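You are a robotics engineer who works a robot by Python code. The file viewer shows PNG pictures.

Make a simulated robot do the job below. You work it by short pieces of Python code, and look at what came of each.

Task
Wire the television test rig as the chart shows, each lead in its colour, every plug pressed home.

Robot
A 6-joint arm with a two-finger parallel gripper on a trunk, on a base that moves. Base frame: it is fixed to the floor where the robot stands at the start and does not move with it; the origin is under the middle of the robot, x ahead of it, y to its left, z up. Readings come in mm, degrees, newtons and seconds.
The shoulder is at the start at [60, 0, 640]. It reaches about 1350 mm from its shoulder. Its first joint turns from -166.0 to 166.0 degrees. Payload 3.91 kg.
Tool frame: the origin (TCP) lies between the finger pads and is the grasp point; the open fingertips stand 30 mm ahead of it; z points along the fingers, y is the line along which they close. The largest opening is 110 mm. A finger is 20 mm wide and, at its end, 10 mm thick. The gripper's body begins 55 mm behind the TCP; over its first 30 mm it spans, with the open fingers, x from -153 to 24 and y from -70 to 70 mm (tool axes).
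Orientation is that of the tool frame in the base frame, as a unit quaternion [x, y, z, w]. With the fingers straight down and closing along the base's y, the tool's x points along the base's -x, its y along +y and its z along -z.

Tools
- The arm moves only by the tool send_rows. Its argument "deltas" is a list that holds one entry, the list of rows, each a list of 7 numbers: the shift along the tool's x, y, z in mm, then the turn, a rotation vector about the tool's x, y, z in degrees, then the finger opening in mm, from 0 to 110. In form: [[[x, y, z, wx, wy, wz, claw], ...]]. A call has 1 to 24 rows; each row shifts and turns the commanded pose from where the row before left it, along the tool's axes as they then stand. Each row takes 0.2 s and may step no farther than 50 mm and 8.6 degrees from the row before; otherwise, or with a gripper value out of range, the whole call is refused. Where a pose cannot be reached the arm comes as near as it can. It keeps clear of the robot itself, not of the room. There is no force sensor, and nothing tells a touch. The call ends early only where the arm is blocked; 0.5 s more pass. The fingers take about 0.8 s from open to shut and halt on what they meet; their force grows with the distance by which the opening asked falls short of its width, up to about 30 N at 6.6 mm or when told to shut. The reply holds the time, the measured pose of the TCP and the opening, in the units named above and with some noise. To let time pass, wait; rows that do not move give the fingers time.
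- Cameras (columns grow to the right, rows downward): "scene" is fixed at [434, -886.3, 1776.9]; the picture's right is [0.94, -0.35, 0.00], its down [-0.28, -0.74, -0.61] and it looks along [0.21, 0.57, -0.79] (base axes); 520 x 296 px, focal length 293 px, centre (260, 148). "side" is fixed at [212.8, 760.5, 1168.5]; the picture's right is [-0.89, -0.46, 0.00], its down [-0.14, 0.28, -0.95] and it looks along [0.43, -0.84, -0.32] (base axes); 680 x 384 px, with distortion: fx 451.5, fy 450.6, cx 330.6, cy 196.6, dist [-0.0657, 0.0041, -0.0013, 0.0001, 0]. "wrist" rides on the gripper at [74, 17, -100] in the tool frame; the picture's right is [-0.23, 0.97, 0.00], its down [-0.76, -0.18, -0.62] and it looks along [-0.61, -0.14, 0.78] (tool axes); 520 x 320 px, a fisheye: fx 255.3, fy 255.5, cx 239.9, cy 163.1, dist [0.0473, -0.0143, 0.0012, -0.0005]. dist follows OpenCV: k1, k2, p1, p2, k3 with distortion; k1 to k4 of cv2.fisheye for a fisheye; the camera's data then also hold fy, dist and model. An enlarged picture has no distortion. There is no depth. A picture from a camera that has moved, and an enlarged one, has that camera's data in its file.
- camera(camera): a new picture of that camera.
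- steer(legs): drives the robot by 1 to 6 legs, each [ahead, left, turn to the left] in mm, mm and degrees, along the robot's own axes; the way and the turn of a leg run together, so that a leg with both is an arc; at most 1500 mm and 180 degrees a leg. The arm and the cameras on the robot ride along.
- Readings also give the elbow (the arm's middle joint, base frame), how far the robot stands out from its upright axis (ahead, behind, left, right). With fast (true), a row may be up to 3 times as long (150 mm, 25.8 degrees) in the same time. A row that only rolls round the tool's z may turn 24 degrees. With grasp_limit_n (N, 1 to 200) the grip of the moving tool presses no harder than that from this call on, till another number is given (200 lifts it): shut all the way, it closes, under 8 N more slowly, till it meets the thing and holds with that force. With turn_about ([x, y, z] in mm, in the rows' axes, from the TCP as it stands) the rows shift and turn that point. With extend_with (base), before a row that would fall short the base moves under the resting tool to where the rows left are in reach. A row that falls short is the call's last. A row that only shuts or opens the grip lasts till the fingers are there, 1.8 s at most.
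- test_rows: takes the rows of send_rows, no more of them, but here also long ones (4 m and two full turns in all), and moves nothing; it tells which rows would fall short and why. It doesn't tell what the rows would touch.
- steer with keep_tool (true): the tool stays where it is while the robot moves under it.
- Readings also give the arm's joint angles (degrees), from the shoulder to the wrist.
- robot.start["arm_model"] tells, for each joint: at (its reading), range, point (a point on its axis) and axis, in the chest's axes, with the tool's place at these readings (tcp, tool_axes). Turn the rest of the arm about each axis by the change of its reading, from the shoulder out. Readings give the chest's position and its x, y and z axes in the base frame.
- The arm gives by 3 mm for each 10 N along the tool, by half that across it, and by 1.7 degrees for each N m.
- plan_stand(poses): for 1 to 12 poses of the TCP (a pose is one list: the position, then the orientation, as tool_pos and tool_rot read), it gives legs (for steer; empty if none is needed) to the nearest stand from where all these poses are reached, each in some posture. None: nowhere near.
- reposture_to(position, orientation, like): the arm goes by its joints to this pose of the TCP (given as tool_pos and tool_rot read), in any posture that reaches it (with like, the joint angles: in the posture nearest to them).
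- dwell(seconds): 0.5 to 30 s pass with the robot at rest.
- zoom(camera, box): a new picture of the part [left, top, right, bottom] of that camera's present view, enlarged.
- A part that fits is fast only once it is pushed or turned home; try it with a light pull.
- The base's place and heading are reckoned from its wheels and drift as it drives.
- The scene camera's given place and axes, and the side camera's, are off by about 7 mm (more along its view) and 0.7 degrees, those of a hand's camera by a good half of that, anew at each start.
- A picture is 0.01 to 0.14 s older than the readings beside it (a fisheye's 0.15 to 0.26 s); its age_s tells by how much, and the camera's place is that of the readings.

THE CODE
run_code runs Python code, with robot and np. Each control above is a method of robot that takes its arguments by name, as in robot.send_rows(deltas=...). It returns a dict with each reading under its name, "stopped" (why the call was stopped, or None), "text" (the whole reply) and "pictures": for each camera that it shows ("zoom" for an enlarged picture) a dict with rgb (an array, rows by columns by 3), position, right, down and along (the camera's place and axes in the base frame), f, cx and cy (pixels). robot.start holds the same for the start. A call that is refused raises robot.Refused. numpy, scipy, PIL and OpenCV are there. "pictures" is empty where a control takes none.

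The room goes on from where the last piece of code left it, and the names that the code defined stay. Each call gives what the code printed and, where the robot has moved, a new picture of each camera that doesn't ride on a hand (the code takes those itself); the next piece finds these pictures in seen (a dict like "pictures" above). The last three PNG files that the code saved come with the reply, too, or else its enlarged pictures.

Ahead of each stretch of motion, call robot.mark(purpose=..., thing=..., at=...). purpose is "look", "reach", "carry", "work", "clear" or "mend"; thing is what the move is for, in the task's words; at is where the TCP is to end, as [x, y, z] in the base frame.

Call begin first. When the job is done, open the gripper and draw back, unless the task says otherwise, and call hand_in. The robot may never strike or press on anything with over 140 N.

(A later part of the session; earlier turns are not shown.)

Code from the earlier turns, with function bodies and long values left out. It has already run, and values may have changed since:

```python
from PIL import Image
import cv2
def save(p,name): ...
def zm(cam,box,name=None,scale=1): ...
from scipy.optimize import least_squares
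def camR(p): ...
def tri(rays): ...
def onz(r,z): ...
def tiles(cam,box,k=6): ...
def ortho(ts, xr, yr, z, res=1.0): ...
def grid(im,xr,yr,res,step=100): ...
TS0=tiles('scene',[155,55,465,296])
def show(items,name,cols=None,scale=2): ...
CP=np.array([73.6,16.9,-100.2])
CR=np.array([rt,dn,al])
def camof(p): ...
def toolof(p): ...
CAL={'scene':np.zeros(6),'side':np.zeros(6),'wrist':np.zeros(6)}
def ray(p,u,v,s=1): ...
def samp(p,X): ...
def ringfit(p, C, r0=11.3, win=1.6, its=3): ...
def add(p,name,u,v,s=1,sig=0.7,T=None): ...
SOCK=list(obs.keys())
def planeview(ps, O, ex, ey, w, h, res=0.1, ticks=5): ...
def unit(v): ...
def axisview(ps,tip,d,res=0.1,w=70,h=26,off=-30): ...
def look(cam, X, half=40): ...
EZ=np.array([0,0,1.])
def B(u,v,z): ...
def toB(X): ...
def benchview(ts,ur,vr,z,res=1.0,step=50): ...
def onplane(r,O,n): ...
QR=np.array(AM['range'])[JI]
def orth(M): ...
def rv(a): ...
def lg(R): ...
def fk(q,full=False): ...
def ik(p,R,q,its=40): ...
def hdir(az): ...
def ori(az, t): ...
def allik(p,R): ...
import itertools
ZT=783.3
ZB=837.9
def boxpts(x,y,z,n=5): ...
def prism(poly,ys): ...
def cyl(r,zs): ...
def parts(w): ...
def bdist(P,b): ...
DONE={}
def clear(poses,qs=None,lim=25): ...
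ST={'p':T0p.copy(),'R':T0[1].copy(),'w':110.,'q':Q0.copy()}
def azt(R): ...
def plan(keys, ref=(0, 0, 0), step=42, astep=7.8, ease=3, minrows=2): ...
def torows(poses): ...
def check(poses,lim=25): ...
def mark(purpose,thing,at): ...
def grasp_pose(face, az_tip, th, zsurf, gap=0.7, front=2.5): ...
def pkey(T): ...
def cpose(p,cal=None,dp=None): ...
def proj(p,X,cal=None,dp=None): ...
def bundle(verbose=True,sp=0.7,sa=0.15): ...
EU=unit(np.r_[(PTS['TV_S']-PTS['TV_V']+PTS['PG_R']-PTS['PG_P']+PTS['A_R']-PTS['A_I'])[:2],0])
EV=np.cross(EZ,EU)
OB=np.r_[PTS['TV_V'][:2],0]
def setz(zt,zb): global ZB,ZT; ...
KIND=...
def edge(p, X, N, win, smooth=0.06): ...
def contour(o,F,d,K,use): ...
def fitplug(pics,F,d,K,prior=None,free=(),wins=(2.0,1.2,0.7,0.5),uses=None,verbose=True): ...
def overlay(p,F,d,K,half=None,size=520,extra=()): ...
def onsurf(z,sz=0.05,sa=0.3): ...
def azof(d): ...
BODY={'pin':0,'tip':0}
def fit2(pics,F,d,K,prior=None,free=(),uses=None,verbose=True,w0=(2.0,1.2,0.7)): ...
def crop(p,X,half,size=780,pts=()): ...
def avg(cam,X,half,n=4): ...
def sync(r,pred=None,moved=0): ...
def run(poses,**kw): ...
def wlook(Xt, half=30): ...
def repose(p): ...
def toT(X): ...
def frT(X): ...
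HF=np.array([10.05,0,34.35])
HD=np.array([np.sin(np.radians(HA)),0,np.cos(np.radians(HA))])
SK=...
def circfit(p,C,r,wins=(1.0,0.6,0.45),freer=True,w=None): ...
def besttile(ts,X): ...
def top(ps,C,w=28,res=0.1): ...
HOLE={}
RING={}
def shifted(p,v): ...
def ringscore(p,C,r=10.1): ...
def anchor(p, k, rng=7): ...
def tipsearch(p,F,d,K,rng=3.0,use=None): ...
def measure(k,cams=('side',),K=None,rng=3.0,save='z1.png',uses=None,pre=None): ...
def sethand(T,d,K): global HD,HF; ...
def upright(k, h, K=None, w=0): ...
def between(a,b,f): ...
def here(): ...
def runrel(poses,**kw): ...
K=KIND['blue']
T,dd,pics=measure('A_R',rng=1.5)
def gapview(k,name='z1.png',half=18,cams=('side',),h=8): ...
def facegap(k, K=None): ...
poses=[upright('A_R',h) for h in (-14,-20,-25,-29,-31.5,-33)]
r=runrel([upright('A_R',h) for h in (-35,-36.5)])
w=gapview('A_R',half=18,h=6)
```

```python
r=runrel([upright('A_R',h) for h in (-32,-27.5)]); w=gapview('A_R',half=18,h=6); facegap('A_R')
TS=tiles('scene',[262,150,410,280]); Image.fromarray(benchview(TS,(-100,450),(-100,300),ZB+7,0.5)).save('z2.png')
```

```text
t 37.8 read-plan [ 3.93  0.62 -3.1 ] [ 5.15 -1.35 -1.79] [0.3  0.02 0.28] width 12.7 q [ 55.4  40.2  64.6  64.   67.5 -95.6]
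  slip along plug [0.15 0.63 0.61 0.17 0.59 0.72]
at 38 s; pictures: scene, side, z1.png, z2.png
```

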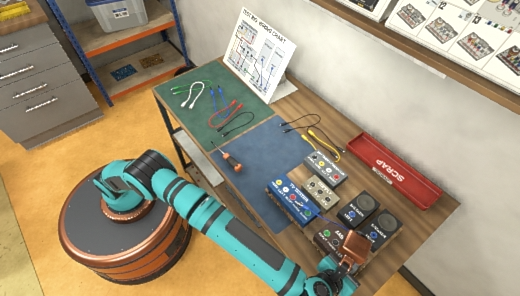

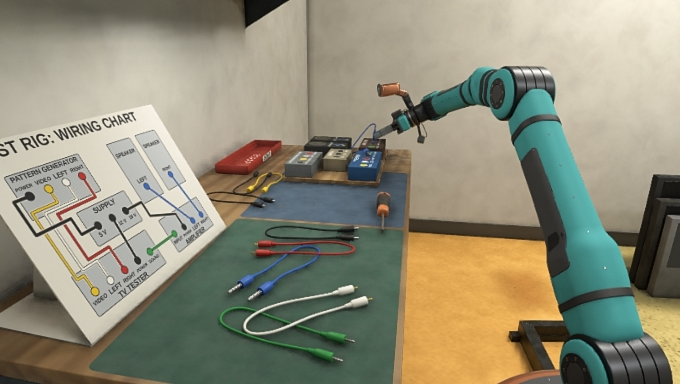

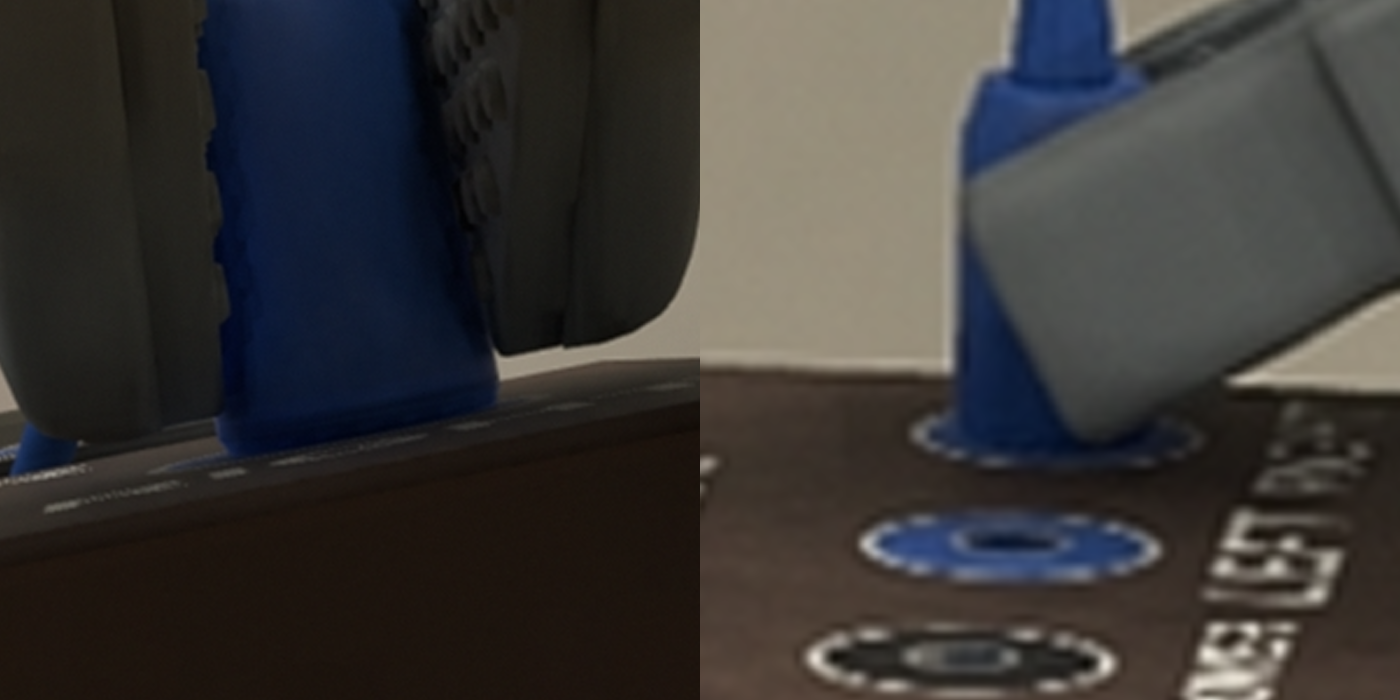

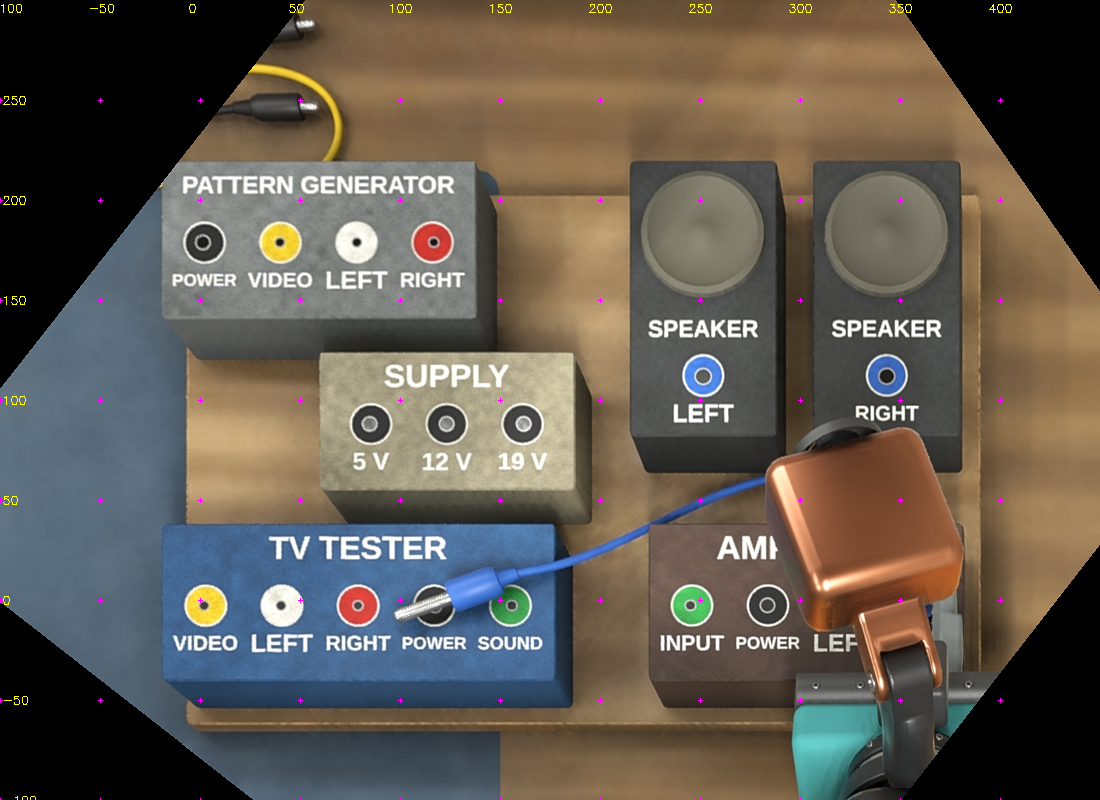

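```python
DONE['A_R']=1
def findplug(cam_pics,face_b,az,kind,zs,save=None,uses=None):
    K=KIND[kind]; F=B(face_b[0],face_b[1],zs+K['rb']); d=hdir(az)
    F,d,_=fitplug(cam_pics,F,d,K,onsurf(zs+K['rb'],0.3,2.),wins=(2.5,1.5,0.9,0.6),uses=uses or [BODY]*len(cam_pics))
    print('plug at',toB(F),'az %.1f pitch %.1f'%(azof(d),np.degrees(np.arcsin(d[2]))))
    if save: show([overlay(p,F,d,K) for p in cam_pics],save,scale=1)
    return F,d
pc=look('scene',B(130,4,ZB+7),40)
F,d=findplug([pc],(125,2),199,'blue',ZB,'z1.png')
azp=azof(d)%360; pg,Rg=grasp_pose(F,azp,30,ZB,gap=0.8,front=2.5)
ST['p']=ST['p']+[0,0,-2]
p0=ST['p'].copy(); az0,t0_=azt(ST['R'])
mark('clear','blue plug in amplifier RIGHT',p0-35*EV+[0,0,40])
r=runrel([(p0,ST['R'],27)])
keys=[(p0-28*EV+[0,0,22],90,t0_-1,28),(B(300,-75,945),72,38,30),(B(190,-20,945),35,-10,32),(pg+[0,0,50],azp-180,-30,32)]
poses=plan(keys); check(poses)
mark('reach','blue lead, second plug',pg)
r=run(poses)
w=wlook(toT(F),33); F2,d2=findplug([w],toB(F),azp,'blue',ZB,'z1.png')
show([look('scene',B(260,30,850),120)],'z2.png'); show([robot.camera(camera='wrist')['pictures']['wrist']],'z3.png')
```

```text
fit: n 45 median 0.23 sd [0.29 0.22 0.48 1.65 0.96] {}
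plug at [124.97   0.98 843.96] az -160.1 pitch -0.0
t 38.5 read-plan [ 4.53 -0.5   1.4 ] [4.63 0.39 2.8 ] [ 0.2  -0.13  0.13] width 26.9 q [ 55.4  40.2  64.5  64.2  67.5 -95.6]
rows 18 max step 33.4 7.6 | q min [ 39.  27.  51.  -1.  60. -95.] max [ 57.  40.  70.  64. 118.  16.] dq [ 2.  4.  3.  8.  7. 10.] LIMIT!
near: {('tips', 'AMP'): (9.1, 0), ('tips', 'plug A_R'): (6.0, 0), ('fing', 'AMP'): (20.6, 0), ('fing', 'plug A_R'): (20.0, 0)}
t 42.5 read-plan [10.31 -6.79  8.22] [12.3  -6.34  8.66] [-3.09 -2.28  2.63] width 30.8 q [ 39.4  38.6  51.7   5.5 115.   12.4]
fit: n 42 median 0.87 sd [0.09 0.13 0.38 0.78 1.29] {}
plug at [125.58   2.21 842.71] az -160.3 pitch -1.6
at 43 s; pictures: scene, side, z1.png, z2.png, z3.png
```

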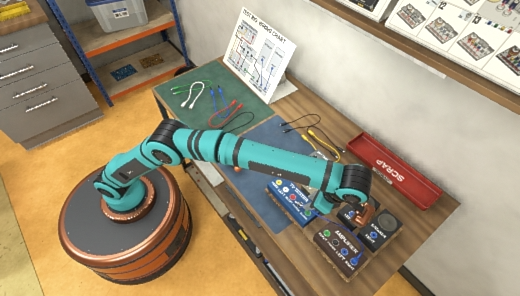

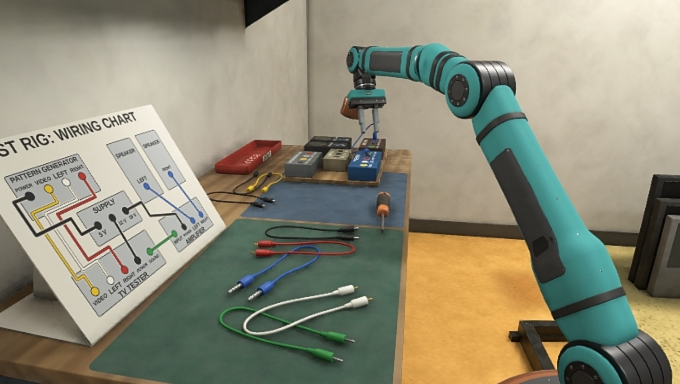

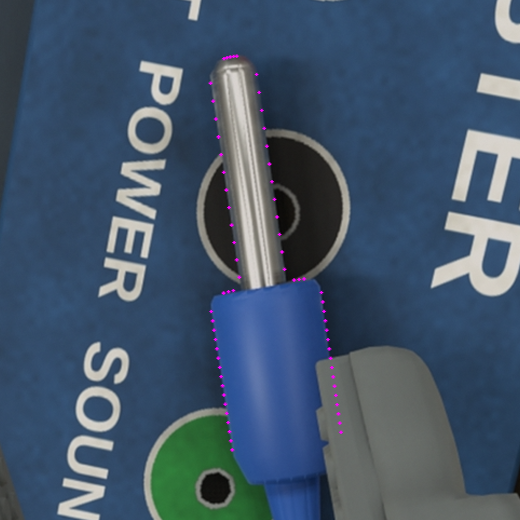

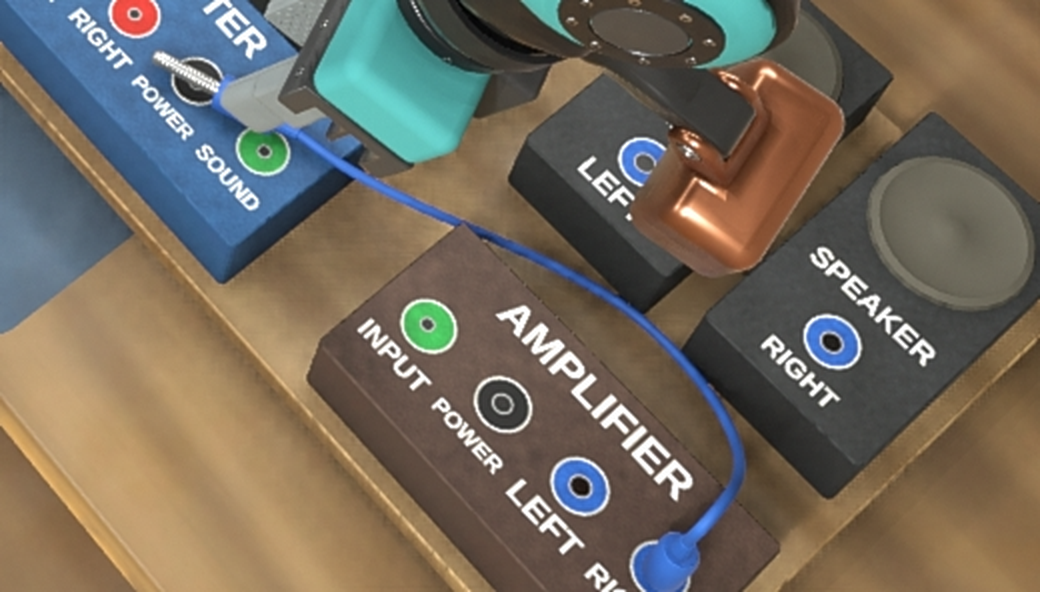

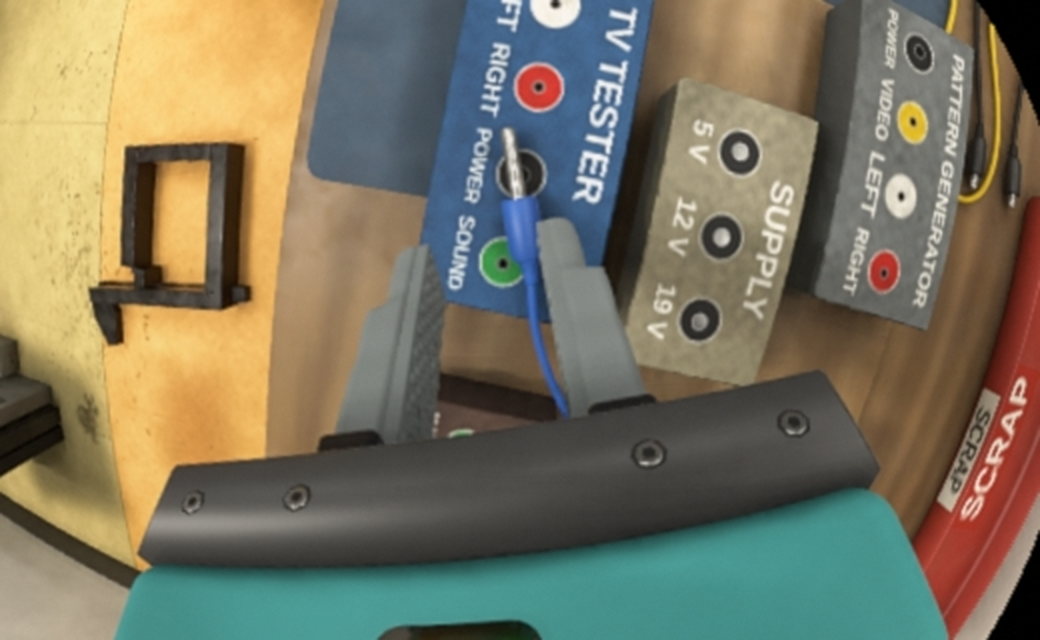

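```python
print(r['text'])
TH=np.linspace(0,2*np.pi,72,endpoint=False); NR=np.stack([np.cos(TH),np.sin(TH),0*TH],-1)
def ridge(p,C,r=10.1,win=1.5):
    rs=np.linspace(r-win,r+win,61); im,ok=samp(p,C+NR[:,None,:]*rs[None,:,None]); g=cv2.GaussianBlur(im.min(-1),(0,0),sigmaX=1.5,sigmaY=0.3)
    k=g.argmax(1); i=np.arange(72); pk=g[i,k]; lo=np.maximum(np.array([g[j,:k[j]+1].min() for j in i]),np.array([g[j,k[j]:].min() for j in i]))
    wt=np.clip(g-(lo+0.4*(pk-lo))[:,None],0,None); rr=(wt*rs).sum(1)/np.maximum(wt.sum(1),1e-6); con=(pk-lo)/(pk+5)
    return C+NR*rr[:,None],ok.all(1)&(con>0.15)&(pk-lo>6)
rr=[]
for k in SOCK:
    if k in('TV_L','PG_L'): continue
    X,ok=ridge(besttile(TS0,RING[k]),RING[k]); rr.append(np.linalg.norm(X-RING[k],axis=1)[ok].mean())
print('ridge radius',np.round(rr,2)); RR=float(np.median(rr))
def inview(X,margin=0.0):
    o=frT(CP); c=CR@(ST['R'].T@(X-o)); 
    if c[2]<20: return False
    th=np.arctan2(np.hypot(c[0],c[1]),c[2]); u,v=240+255*th*c[0]/np.hypot(*c[:2]),163+255*th*c[1]/np.hypot(*c[:2])
    return 15<u<505 and 12<v<215-0.1*(u-240)+0 and th<1.0
def pnp(keys=None,rng=4,sa=0.2,sp=3.0,verbose=True,first=None):
    # tool pose from the socket rings in the wrist camera
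    keys=[k for k in (keys or SOCK) if k not in DONE and k not in('TV_L','PG_L') and inview(RING[k])]
    o=frT(CP); keys=[k for k in sorted(keys,key=lambda k:(k!=first,np.linalg.norm(RING[k]-o))) if (o[2]-ZB)/np.linalg.norm(RING[k]-o)>0.09][:6]
    raw={k:wlook(toT(RING[k]),22) for k in keys}; p0,R0=ST['p'].copy(),ST['R'].copy(); data={}
    def solve():
        def res(x):
            R=rv(np.radians(x[3:]))@R0; p=p0+x[:3]; oo=p+R@CPC; out=[x[:3]/sp,x[3:]/sa]
            for k,(dirs,wt) in data.items():
                D=dirs@R.T; X=oo+D*((ZB-oo[2])/D[:,2])[:,None]; e=(np.linalg.norm(X-RING[k],axis=1)-RR)*wt; out.append(np.sign(e)*np.sqrt(np.log1p(e**2)))
            return np.concatenate(out)
        s=least_squares(res,np.r_[ST['p']-p0,np.degrees(lg(ST['R']@R0.T))]); ST['p']=p0+s.x[:3]; ST['R']=rv(np.radians(s.x[3:]))@R0; return s
    CPC=CP+CR.T@CAL['wrist'][:3]; s=None
    for it in range(3):
        for j,k in enumerate(keys):
            p=repose(raw[k]); C=RING[k]; o,_=cpose(p); vd=unit(C-o); a=unit(np.cross(vd,EZ)); b=unit(np.cross(EZ,a)); se=abs(vd[2])
            if it==0:
                rg=rng if not data else 2.0
                g=np.array(list(itertools.product(np.arange(-rg,rg+.1,0.25),repeat=2))); Cs=C+g[:,:1]*a+g[:,1:]*b/se; sc=ringscore(p,Cs); C=Cs[sc.argmax()]
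            X,ok=ridge(p,C,RR,1.6 if it==0 else 1.2)
            if ok.sum()<28: data.pop(k,None); continue
            Tn=np.cross(EZ,NR); Tn-=(Tn@vd)[:,None]*vd; Tn/=np.linalg.norm(Tn,axis=1)[:,None]; Np=NR-(NR@vd)[:,None]*vd; g=np.linalg.norm(Np-(Np*Tn).sum(1)[:,None]*Tn,axis=1)
            data[k]=((X[ok]-o)@ST['R'],g[ok]/(0.06*np.linalg.norm(C-o)/140+0.03))
            if it==0: s=solve()
        if data: s=solve()
    if s is None: print('no rings'); return
    sd=np.sqrt(np.diag(np.linalg.inv(s.jac.T@s.jac)))
    if verbose: print('  pnp',{k:len(v[1]) for k,v in data.items()},'res %.2f'%np.median(abs(s.fun)),'shift',toB(OB+s.x[:3]),'turn',toB(OB+s.x[3:]),'sd',sd)
ST['p'],ST['R']=ST['pm'].copy(),ST['Rm'].copy()
pnp(sa=0.3)
w=wlook(toT(F),33); F2,d2=findplug([w],toB(F),azp,'blue',ZB,'z1.png',uses=[{**BODY,'bs':(-8,-1.5)}])
def check(poses,lim=25):
    q=ST['q'];qs=[]; p_,R_=fk(q); dp=p_-ST['p']; dR=R_@ST['R'].T; good=True
    for p,R,w in poses:
        q,e=ik(p+dp,dR@R,q); qs.append(q)
        if e>0.5: print('IK fail',len(qs),e); good=False
    qs=np.array(qs); rows=np.array(torows(poses)); lim_=((qs<QR[:,0]+0.7)|(qs>QR[:,1]-0.7)).any(1)
    print('rows',len(poses),'max step',np.linalg.norm(rows[:,:3],axis=1).max().round(1),np.linalg.norm(rows[:,3:6],axis=1).max().round(1),'| q min',qs.min(0).round(),'max',qs.max(0).round(),'end',qs[-1].round(),'dq',abs(np.diff(np.vstack([ST['q'],qs]),axis=0)).max(0).round(), 'LIMIT! rows %s'%np.where(lim_)[0] if lim_.any() else '')
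    print('near:',clear(poses,qs,lim)); return good and not lim_.any()
for th,dz in ((30,0),(29,0),(28,0),(28,-6)):
    pg,Rg=grasp_pose(F,azp+dz,th,ZB,gap=0.8,front=2.5); check([(pg,Rg,27)])
```

```text
t: 42.5
tool_pos: [744.8, -538.2, 926.5]
tool_rot: [0.417, 0.88, 0.097, -0.205]
width: 30.8
joint angles: [39.4, 38.6, 0.0, 51.7, 5.5, 115.0, 12.4]
elbow: [374.1, -261.5, 1074.9]
out of reach, approached as far as the arm can: row 17 (row 17: joint 5 at its end (1 is at the shoulder); short by 4.0 mm and 2.0 degrees)
joints allow a turn about the tool's z of: [120.0, -140.0]
robot x, y, heading: [-6.1, -0.7, 0.1]
stands out: [898.0, 305.0, 305.0, 686.0]
chest position: [62.6, -2.1, 639.6]
chest axes: [[1.0, 0.0, -0.0049], [0.0, 1.0, 0.0032], [0.0049, -0.0032, 1.0]]
ridge radius [10.15 10.16 10.14 10.15 10.17 10.15 10.16 10.19 10.17 10.17 10.08 10.11 10.1  10.09 10.07 10.08]
  pnp {'TV_P': 58, 'TV_S': 50, 'TV_R': 72, 'S12': 72, 'S19': 72, 'S5': 72} res 0.37 shift [-2.6  -1.01  2.89] turn [ 0.32 -0.14  0.25] sd [0.11 0.12 0.1  0.07 0.06 0.01]
fit: n 45 median 0.28 sd [0.1  0.13 0.29 0.81 1.21] {}
plug at [125.18   1.07 844.23] az -159.3 pitch 0.7
rows 1 max step 62.4 5.0 | q min [ 39.  40.  57.   8. 112.  15.] max [ 39.  40.  57.   8. 112.  15.] end [ 39.  40.  57.   8. 112.  15.] dq [0. 1. 5. 2. 3. 3.] 
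near: {('tips', 'TV'): (0.8, 0), ('fing', 'TV'): (23.2, 0), ('orange', 'AMP'): (13.6, 0), ('orange', 'SPL'): (12.3, 0), ('orange', 'SPR'): (8.5, 0)}
rows 1 max step 62.3 4.2 | q min [ 39.  39.  58.   7. 111.  15.] max [ 39.  39.  58.   7. 111.  15.] end [ 39.  39.  58.   7. 111.  15.] dq [0. 1. 6. 2. 4. 3.] 
near: {('tips', 'TV'): (0.8, 0), ('fing', 'TV'): (23.4, 0), ('orange', 'AMP'): (16.3, 0), ('orange', 'SPL'): (14.7, 0), ('orange', 'SPR'): (11.5, 0)}
rows 1 max step 62.3 3.5 | q min [ 39.  39.  58.   7. 110.  15.] max [ 39.  39.  58.   7. 110.  15.] end [ 39.  39.  58.   7. 110.  15.] dq [0. 0. 7. 2. 5. 3.] 
near: {('tips', 'TV'): (0.8, 0), ('fing', 'TV'): (23.7, 0), ('orange', 'AMP'): (19.0, 0), ('orange', 'SPL'): (17.2, 0), ('orange', 'SPR'): (14.6, 0)}
rows 1 max step 61.9 9.1 | q min [ 40.  38.  59.  10. 109.  21.] max [ 40.  38.  59.  10. 109.  21.] end [ 40.  38.  59.  10. 109.  21.] dq [0. 0. 7. 4. 6. 8.] 
near: {('tips', 'TV'): (0.8, 0), ('fing', 'TV'): (23.7, 0), ('orange', 'AMP'): (17.4, 0), ('orange', 'SPL'): (22.1, 0), ('orange', 'SPR'): (22.9, 0)}
at 43 s; pictures: z1.png
```

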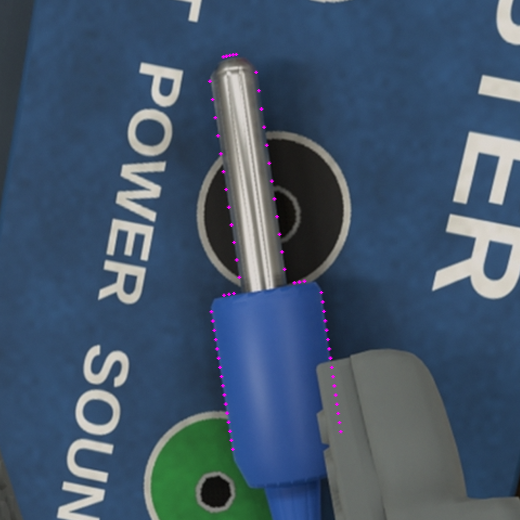

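```python
F=(F+F2)/2; F[2]=ZB+7.45; azp=200.3
pg,Rg=grasp_pose(F,azp,29.5,ZB,gap=0.8,front=2.5)
e=(pg+[0,0,17],Rg,30); h=here()
poses=[(between(h,e,f)[0],between(h,e,f**1.6)[1],30) for f in (0.25,0.6,0.87,1)]
if check(poses,12):
    r=run(poses); pnp(rng=6,sa=0.4,sp=5)
    print('to grasp',toB(OB+pg-ST['p']),np.degrees(lg(Rg@ST['R'].T)))
    w=wlook(toT(F),33); F2,d2=findplug([w],toB(F),azp,'blue',ZB,'z1.png')
```

```text
rows 4 max step 16.0 1.5 | q min [ 39.  39.  53.   6. 113.  13.] max [ 39.  39.  56.   7. 114.  15.] end [ 39.  39.  56.   7. 114.  15.] dq [0. 0. 1. 1. 1. 1.] 
near: {}
t 43.8 read-plan [ 1.35  1.65 -4.03] [ 2.6   1.27 -2.62] [-0.08  0.36 -0.08] width 30.8 q [ 39.   39.4  55.7   7.2 113.4  15.2]
  pnp {'TV_P': 57, 'TV_S': 49, 'TV_R': 72, 'S12': 72, 'S19': 72, 'S5': 72} res 0.45 shift [-0.28  0.19  2.68] turn [ 0.05 -0.16  0.31] sd [0.06 0.06 0.07 0.05 0.05 0.01]
to grasp [ -0.22  -0.56 -18.84] [ 0.17  0.   -0.28]
fit: n 45 median 0.2 sd [0.06 0.11 0.31 0.58 1.05] {}
plug at [125.38   1.23 843.61] az -159.6 pitch 0.0
at 44 s; pictures: scene, side, z1.png
```

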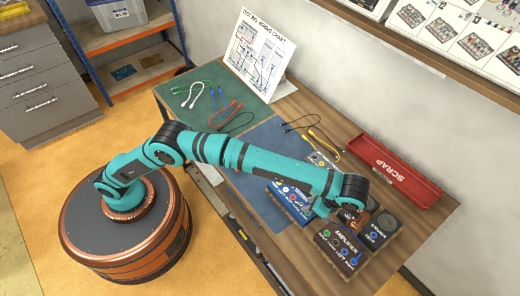

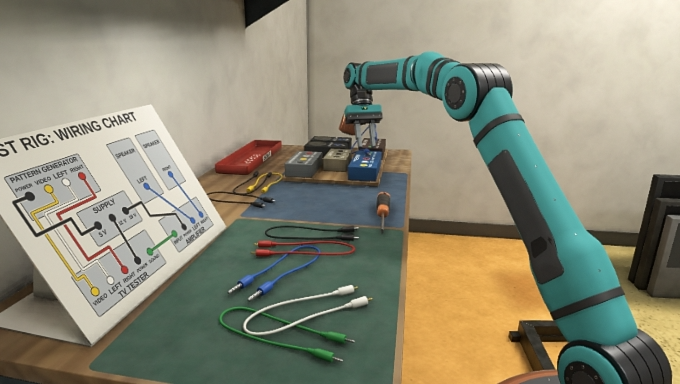

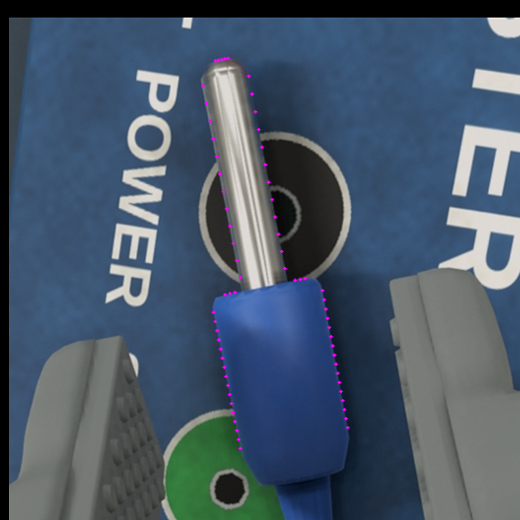

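```python
def grip(F,az,th,zs,kind,w=26,gap=0.8,front=2.5,rows=(0.55,0.88,1)):
    global HF,HD
    pg,Rg=grasp_pose(F,az,th,zs,gap=gap,front=front); e=(pg,Rg,w); h=here()
    poses=[]
    for f in rows:
        m=between(h,e,min(1,f*1.5)); poses.append((np.r_[m[0][:2],h[0][2]+f*(pg[2]-h[0][2])],m[1],m[2]))
    poses.append((pg,Rg,0))
    if not check(poses,6): raise SystemExit
    r=runrel(poses); HF=toT(np.r_[F[:2],zs+KIND[kind]['rb']]); HF[1]=0; HD=ST['R'].T@hdir(az); print('hand',HF,np.degrees(np.arctan2(HD[0],HD[2])))
    w_=wlook(HF,33); show([overlay(w_,frT(HF),ST['R']@HD,KIND[kind])],'g.png',scale=1); return r
def ha(): return float(np.degrees(np.arctan2(HD[0],HD[2])))
r=grip(F2,200.4,29.5,ZB,'blue')
c=HOLE['SP_R']; f0=frT(HF)
keys=[(f0+[0,0,30]+4*EU,20,-24,0),(B(200,35,1000),10,12,0),(B(340,85,1030),-5,48,0),(B(392,112,960),-12,ha(),0),(B(362,116,895),-12,ha(),0),(c+[0,0,29.5+7],-12,ha(),0)]
poses=plan(keys,ref=HF,step=36); ok=check(poses)
check([(c+[0,0,0]-ori(-12,ha())@HF,ori(-12,ha()),13)])
```

```text
rows 4 max step 10.4 0.2 | q min [ 39.  39.  57.   7. 112.  15.] max [ 39.  39.  58.   7. 112.  15.] end [ 39.  39.  58.   7. 112.  15.] dq [0. 0. 1. 0. 1. 0.] 
near: {('tips', 'TV'): (0.8, 3)}
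t 45.1 read-plan [ 1.97 -1.8  -2.53] [ 1.75 -1.63 -2.13] [ 0.5   0.46 -0.17] width 12.7 q [ 39.1  39.6  57.1   7.5 112.2  14.8]
hand [10.6   0.   34.01] 60.5
rows 19 max step 34.6 7.5 | q min [ 30.  31.  43. -62.  54.  15.] max [ 39.  44.  63.   7. 111.  83.] end [ 30.  39.  63. -62.  54.  83.] dq [1. 3. 6. 8. 6. 7.] 
near: {('tips', 'TV'): (12.2, 0)}
rows 1 max step 202.3 94.5 | q min [ 30.  40.  65. -64.  53.  87.] max [ 30.  40.  65. -64.  53.  87.] end [ 30.  40.  65. -64.  53.  87.] dq [ 9.  0.  8. 71. 60. 72.] 
near: {('tips', 'SPR'): (-0.5, 0), ('fing', 'SPL'): (24.6, 0), ('fing', 'SPR'): (11.1, 0), ('cam', 'SPL'): (10.2, 0)}
at 45 s; pictures: scene, side, g.png
```

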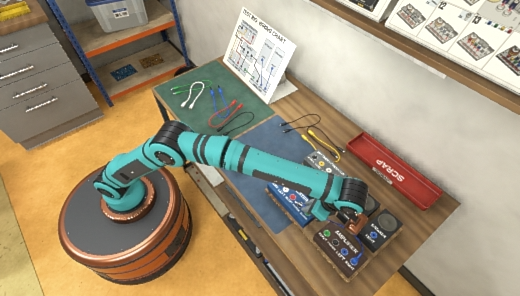

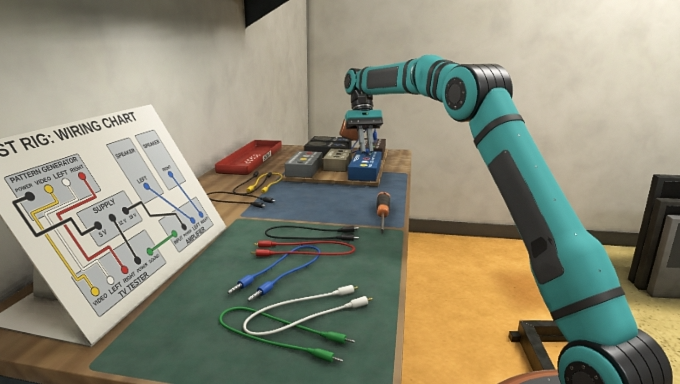

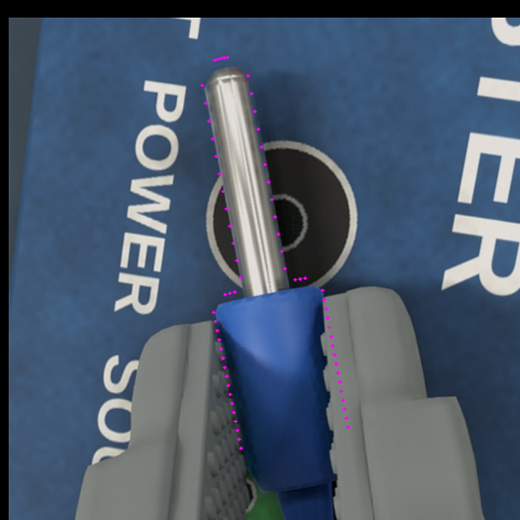

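```python
def inhand(kind,zaxis=None,save='g.png',rng=2.0):
    # along-plug place from the wrist picture; depth from the surface it lies on
    global HF,HD
    K=KIND[kind]; w=wlook(HF+0.3*K['lp']*HD,30); F=frT(HF); d=ST['R']@HD; o,_=cpose(w)
    if zaxis is not None: vd=unit(F-o); F=F+vd*(zaxis-F[2])/vd[2]
    X,N,tag=contour(o,F,d,K,{'body':0,'pin':0,'tip':0}); t,st,ok=edge(w,X,N,rng); F=F+np.median(t)*d
    HF=toT(F); print('  in hand',HF,'rim',np.round(t,2)); HF[1]=0; show([overlay(w,frT(HF),d,K)],save,scale=1)
pnp(rng=2); inhand('blue',ZB+7.45)
f0=frT(HF); keys[0]=(f0+[0,0,30]+4*EU,20,-24,0); keys[-1]=(c+[0,0,29.5+8],-12,ha(),0)
poses=plan(keys,ref=HF,step=36)
if check(poses):
    mark('carry','blue lead, second plug to speaker RIGHT',poses[-1][0]); r=run(poses)
    show([look('scene',B(330,60,850),120)],'z2.png'); show([look('side',B(330,60,870),100)],'z3.png')
    pnp(first='SP_R',rng=6)
    show([wlook(HF+25*HD,45)],'z1.png')
```

```text
pnp {'TV_P': 56, 'TV_R': 72, 'S12': 72, 'S19': 40, 'S5': 72} res 0.48 shift [-0.47 -1.01 -0.08] turn [-0.14  0.65 -0.15] sd [0.06 0.04 0.08 0.06 0.06 0.02]
  in hand [ 9.69 -0.02 33.74] rim [-0.93 -0.95 -0.95 -0.93 -0.93 -0.95]
rows 19 max step 34.5 7.5 | q min [ 30.  31.  44. -62.  54.  15.] max [ 39.  43.  63.   7. 111.  84.] end [ 30.  39.  63. -62.  54.  84.] dq [1. 3. 6. 8. 6. 7.] 
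near: {('tips', 'TV'): (12.1, 0)}
t 49.6 read-plan [ 1.65 -0.84 -3.85] [ 1.68  0.41 -2.74] [-0.23 -0.15 -0.12] width 12.7 q [ 30.1  38.8  63.5 -62.8  53.6  84.3]
  pnp {'SP_R': 72, 'A_P': 72, 'A_L': 72} res 0.21 shift [-4.73 -0.36  1.96] turn [ 0.09 -0.01  0.03] sd [0.08 0.19 0.05 0.03 0.03 0.09]
at 50 s; pictures: scene, side, z2.png, z3.png, z1.png
```

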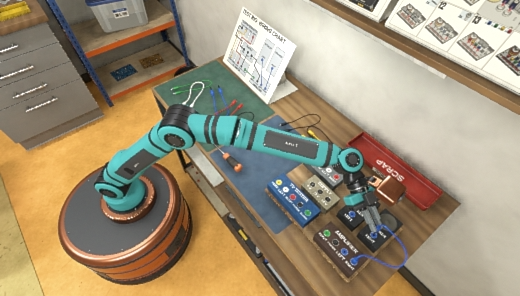

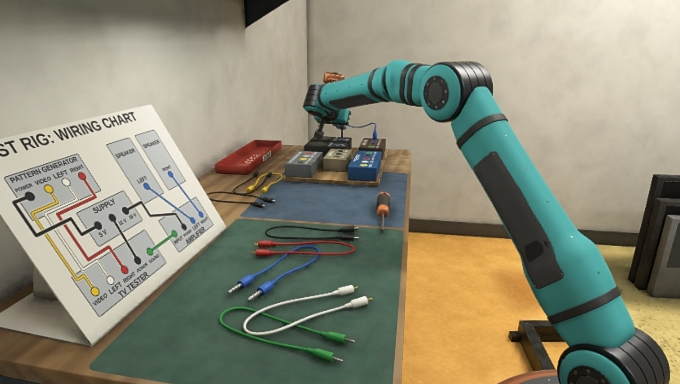

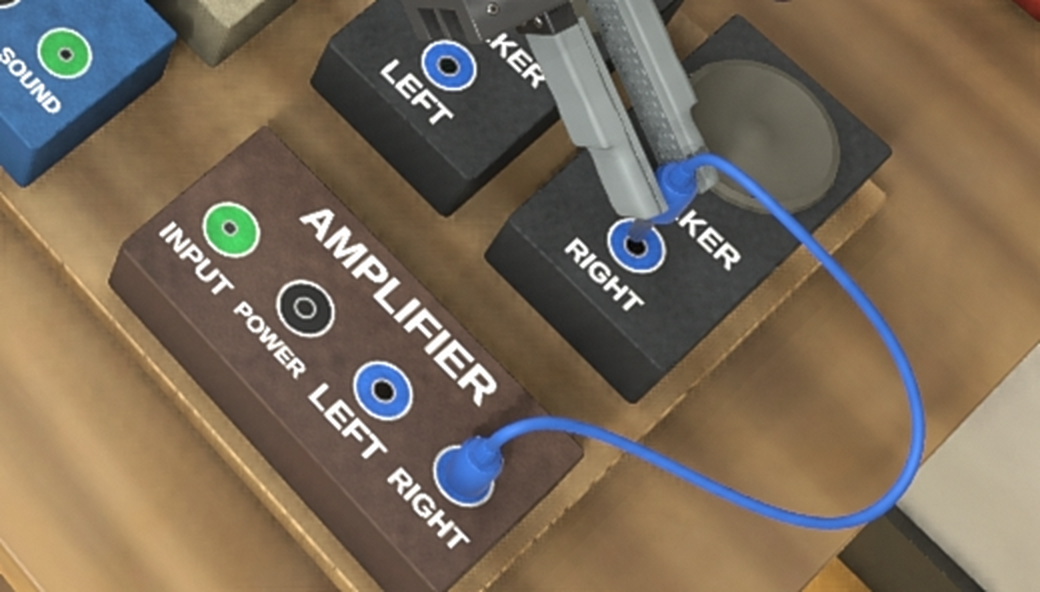

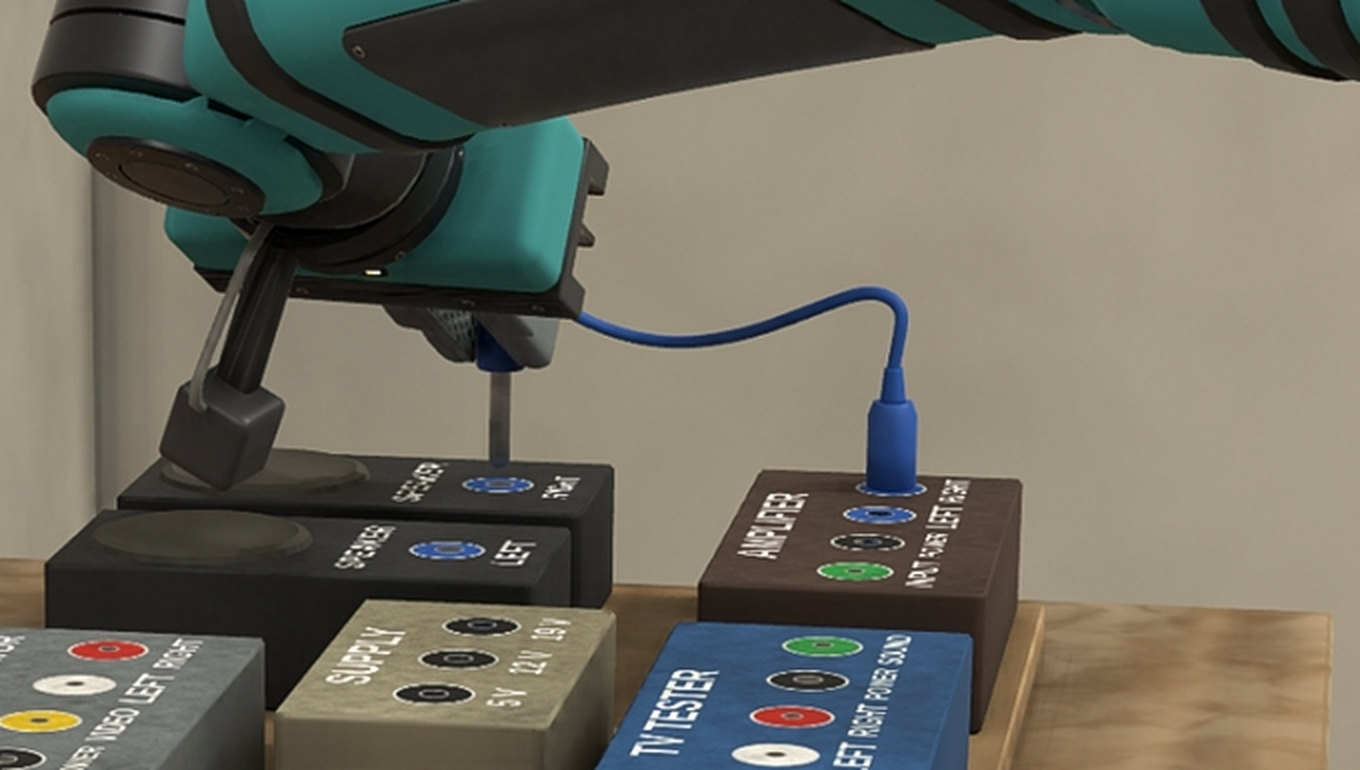

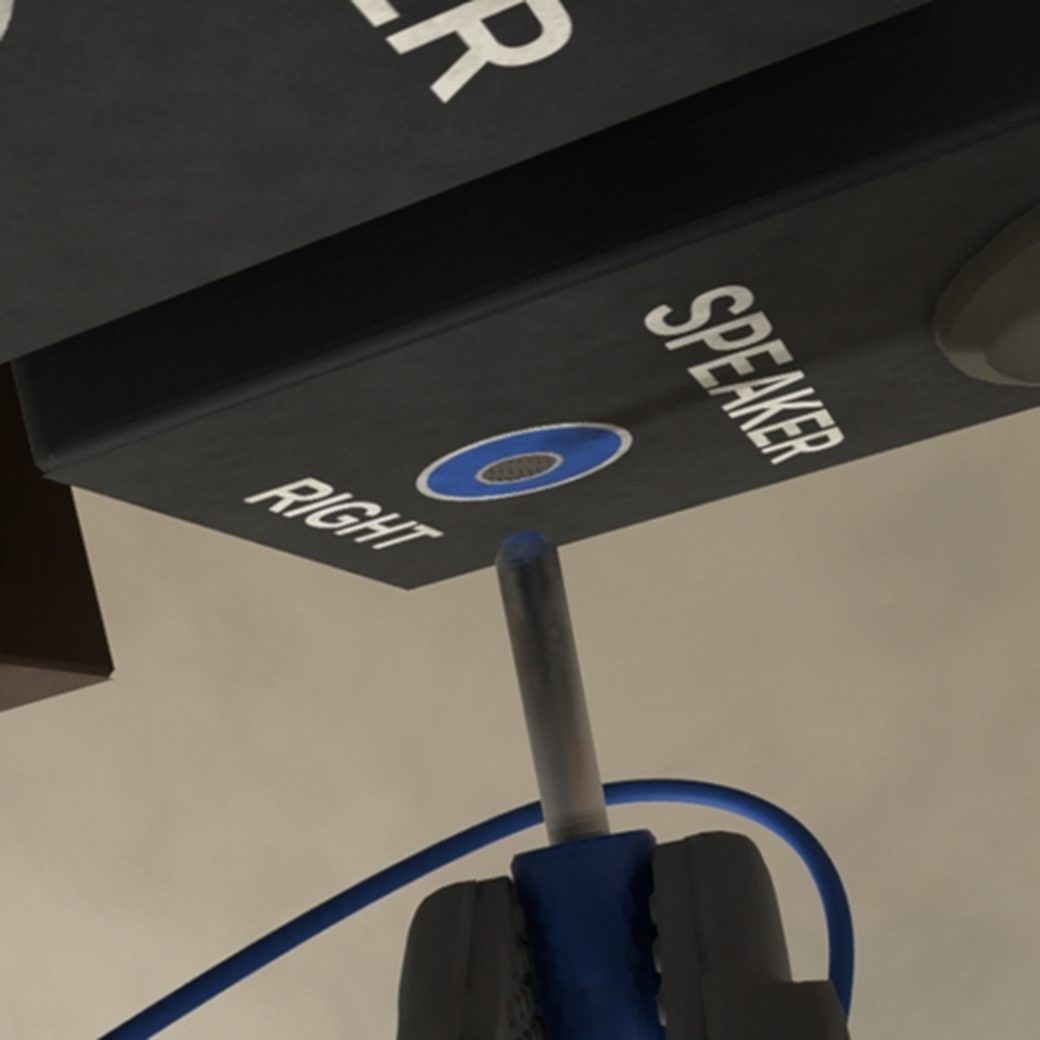

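```python
K=KIND['blue']
print('predicted tip-hole',toB(OB+frT(HF+K['lp']*HD)-HOLE['SP_R']))
S_=dict(ST)
T,dd,pics=measure('SP_R',cams=('side','scene'),uses=[{'body':0},{'body':0},{'body':0,'rim':0,'p0':20}],rng=1.5)
```

```text
predicted tip-hole [-2.94 -0.47  7.03]
  wrist SP_R ring r 10.66 res 0.05 share 1.00 shift [-0.02 -0.04 -0.04]
  side SP_R ring r 10.87 res 0.30 share 0.63 shift [-0.08  0.75  0.18]
  scene SP_R ring r 10.63 res 0.07 share 0.89 shift [-0.04  0.03  0.02]
  rough tip-hole [-2.44 -0.59  6.36] miss [0.7  0.66 0.68] | fine [-2.48 -0.39  6.48] tilt deg [1.07 0.05]
  in hand: face [10.12  0.17 34.02] angle 59.7
at 50 s; pictures: z1.png
```

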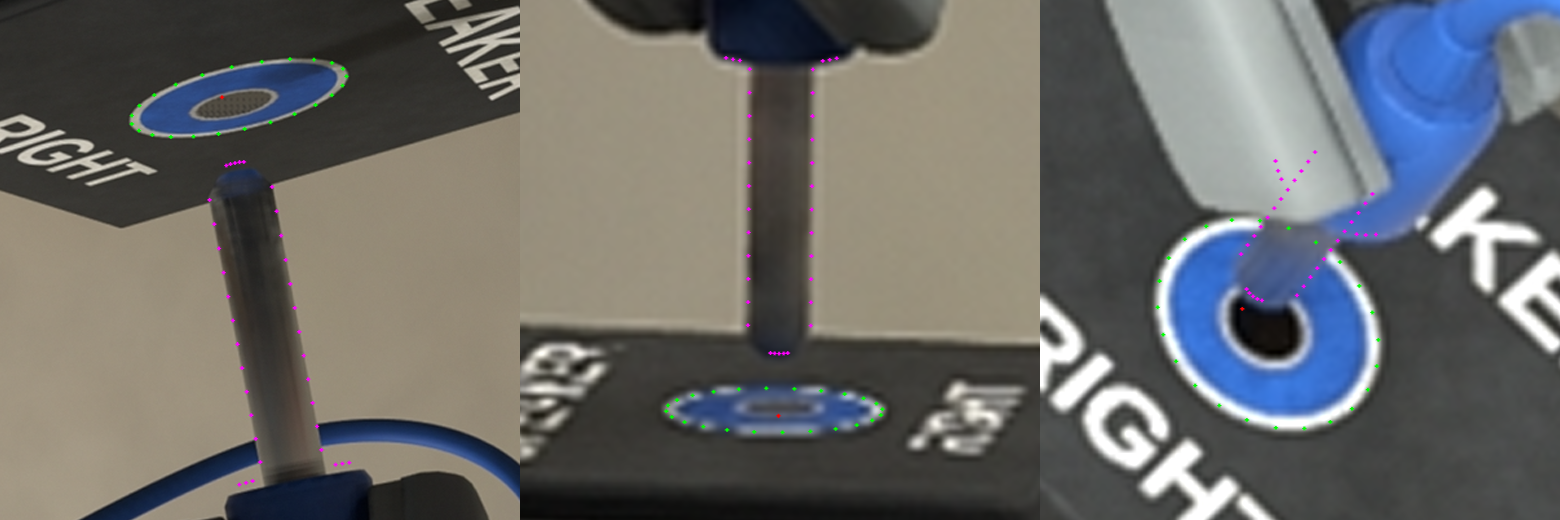

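```python
T=HOLE['SP_R']+(-2.6*EU-0.42*EV+6.9*EZ); sethand(T,unit(dd+ST['R']@HD),K)
mark('work','press the blue plug into speaker RIGHT',upright('SP_R',-29.5)[0])
poses=[upright('SP_R',h) for h in (4,1.5,-1.5,-5,-9)]
r=runrel(poses); w=gapview('SP_R',half=24,h=14,cams=('side','scene')); facegap('SP_R');
```

```text
t 50.9 read-plan [ 5.39 -0.41 -1.01] [ 5.44  0.7  -1.27] [ 0.07  0.31 -0.14] width 12.7 q [ 30.2  39.5  63.5 -62.4  53.5  84.2]
  slip along plug [-0.31 -0.3  -0.32 -0.3  -0.3  -0.3 ]
at 51 s; pictures: scene, side, z1.png
```

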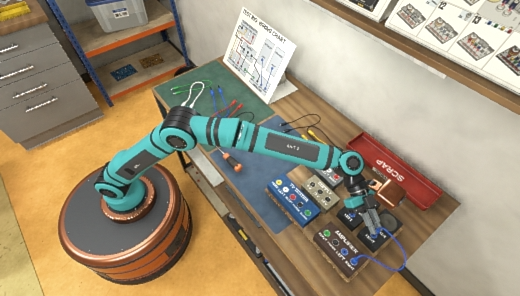

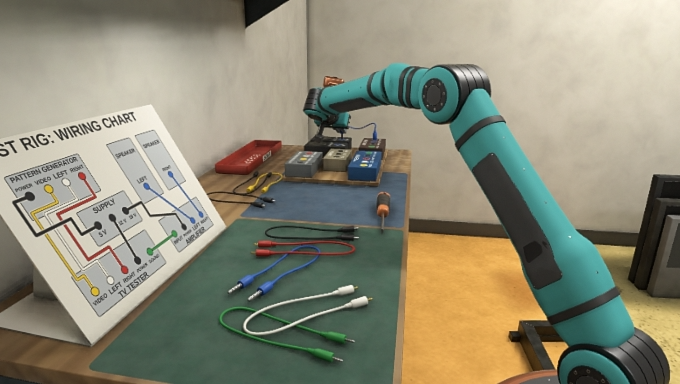

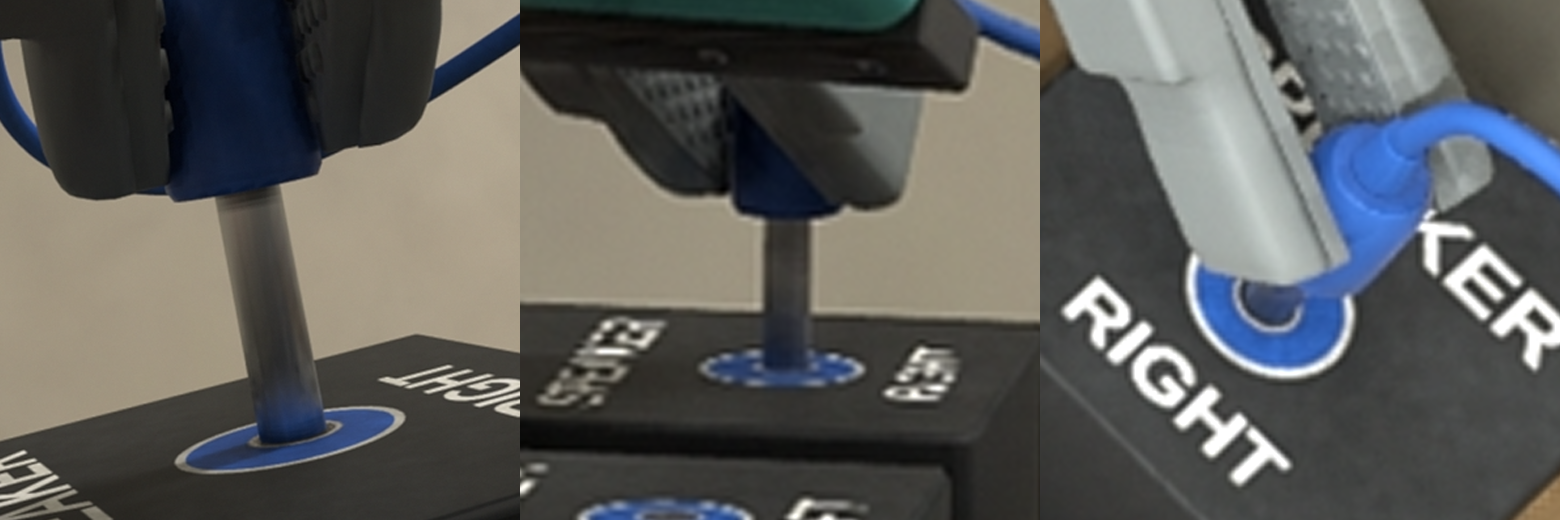

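```python
poses=[upright('SP_R',h) for h in (-15,-21,-27,-31,-34.5,-37)]; check(poses[:-2],12)
r=runrel(poses); w=gapview('SP_R',half=16,h=6,cams=('side','scene'))
```

```text
rows 4 max step 6.0 0.0 | q min [ 30.  40.  64. -64.  53.  85.] max [ 30.  40.  65. -63.  53.  86.] end [ 30.  40.  65. -64.  53.  86.] dq [0. 0. 0. 0. 0. 1.] 
near: {('tips', 'SPR'): (-2.8, 3), ('cam', 'SPL'): (10.5, 2), ('fing', 'SPR'): (8.9, 3)}
t 52.4 read-plan [3.25 1.18 4.79] [5.01 0.59 5.28] [-0.66  0.04 -0.08] width 12.7 q [ 30.1  39.9  65.4 -64.8  52.4  87.4]
at 52 s; pictures: scene, side, z1.png
```

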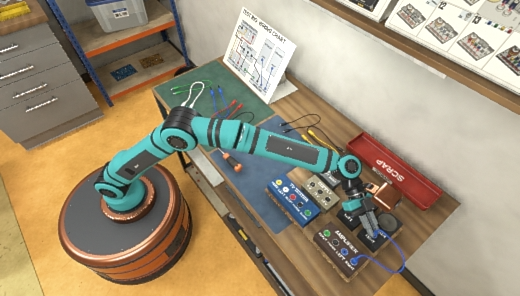

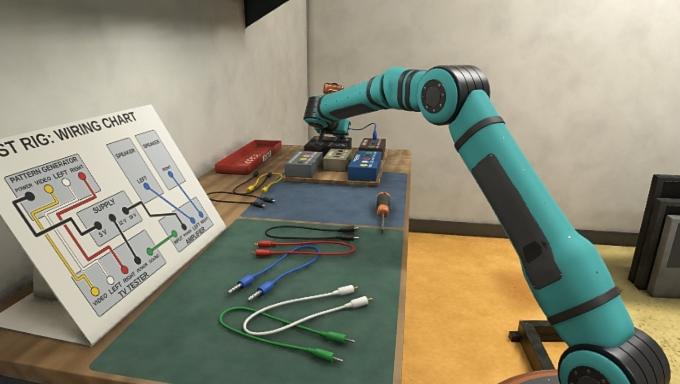

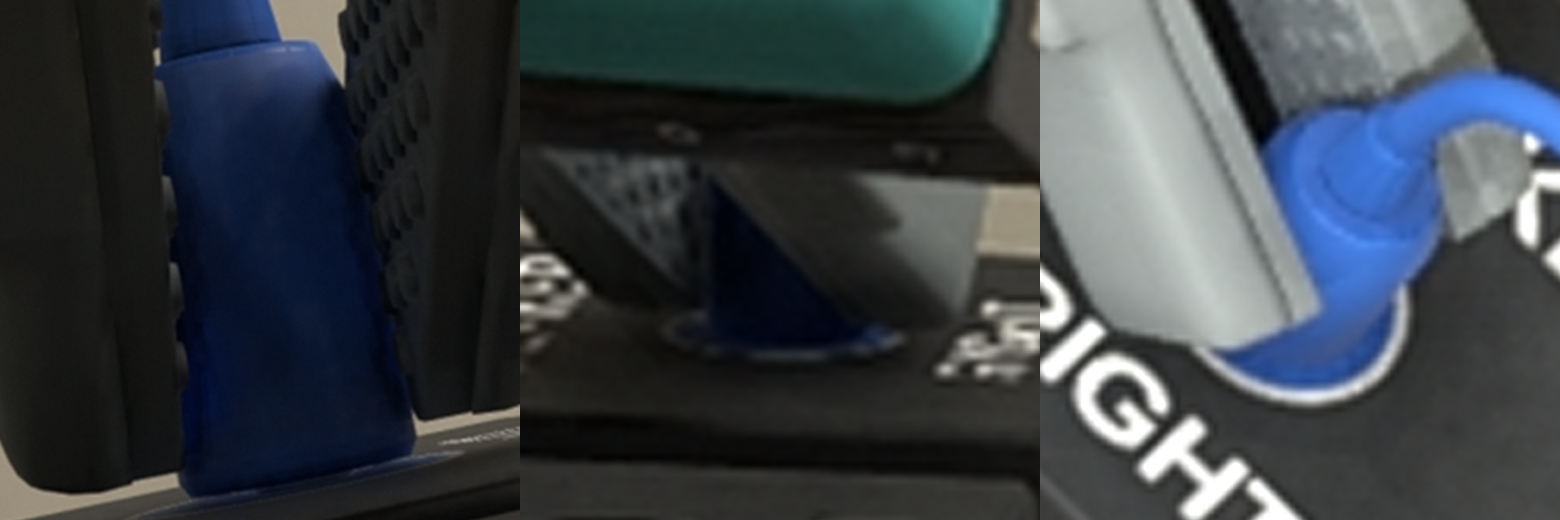

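```python
r=runrel([upright('SP_R',h) for h in (-32,-27.5)]); w=gapview('SP_R',half=16,h=6,cams=('side',))
TS=tiles('scene',[155,70,300,150]); TD=tiles('side',[200,215,385,375])
show([benchview(TS,(-850,-150),(-140,270),ZT+4,0.9),benchview(TD,(-850,-150),(-140,270),ZT+4,0.9)],'z2.png',scale=1)
pc=look('scene',B(-615,110,789),40); ps=look('side',B(-615,110,789),40)
FA,dA=findplug([pc,ps],(-618,137),154,'blue',ZT); FB,dB=findplug([pc,ps],(-633,96),158,'blue',ZT)
show([overlay(p,F_,d_,K,size=390) for F_,d_ in((FA,dA),(FB,dB)) for p in (pc,ps)],'z3.png',scale=1)
```

```text
t 53.1 read-plan [ 3.63  1.38 -4.41] [ 4.62  2.19 -3.07] [-0.25  0.18 -0.42] width 12.7 q [ 30.2  40.   65.  -64.   52.8  86.6]
fit: n 78 median 0.66 sd [0.15 0.17 0.14 0.7  0.39] {}
plug at [-621.73  134.8   787.58] az 160.2 pitch -5.1
fit: n 77 median 0.53 sd [0.14 0.21 0.15 0.69 0.38] {}
plug at [-634.31   96.    788.71] az 159.4 pitch -0.1
at 53 s; pictures: scene, side, z1.png, z2.png, z3.png
```

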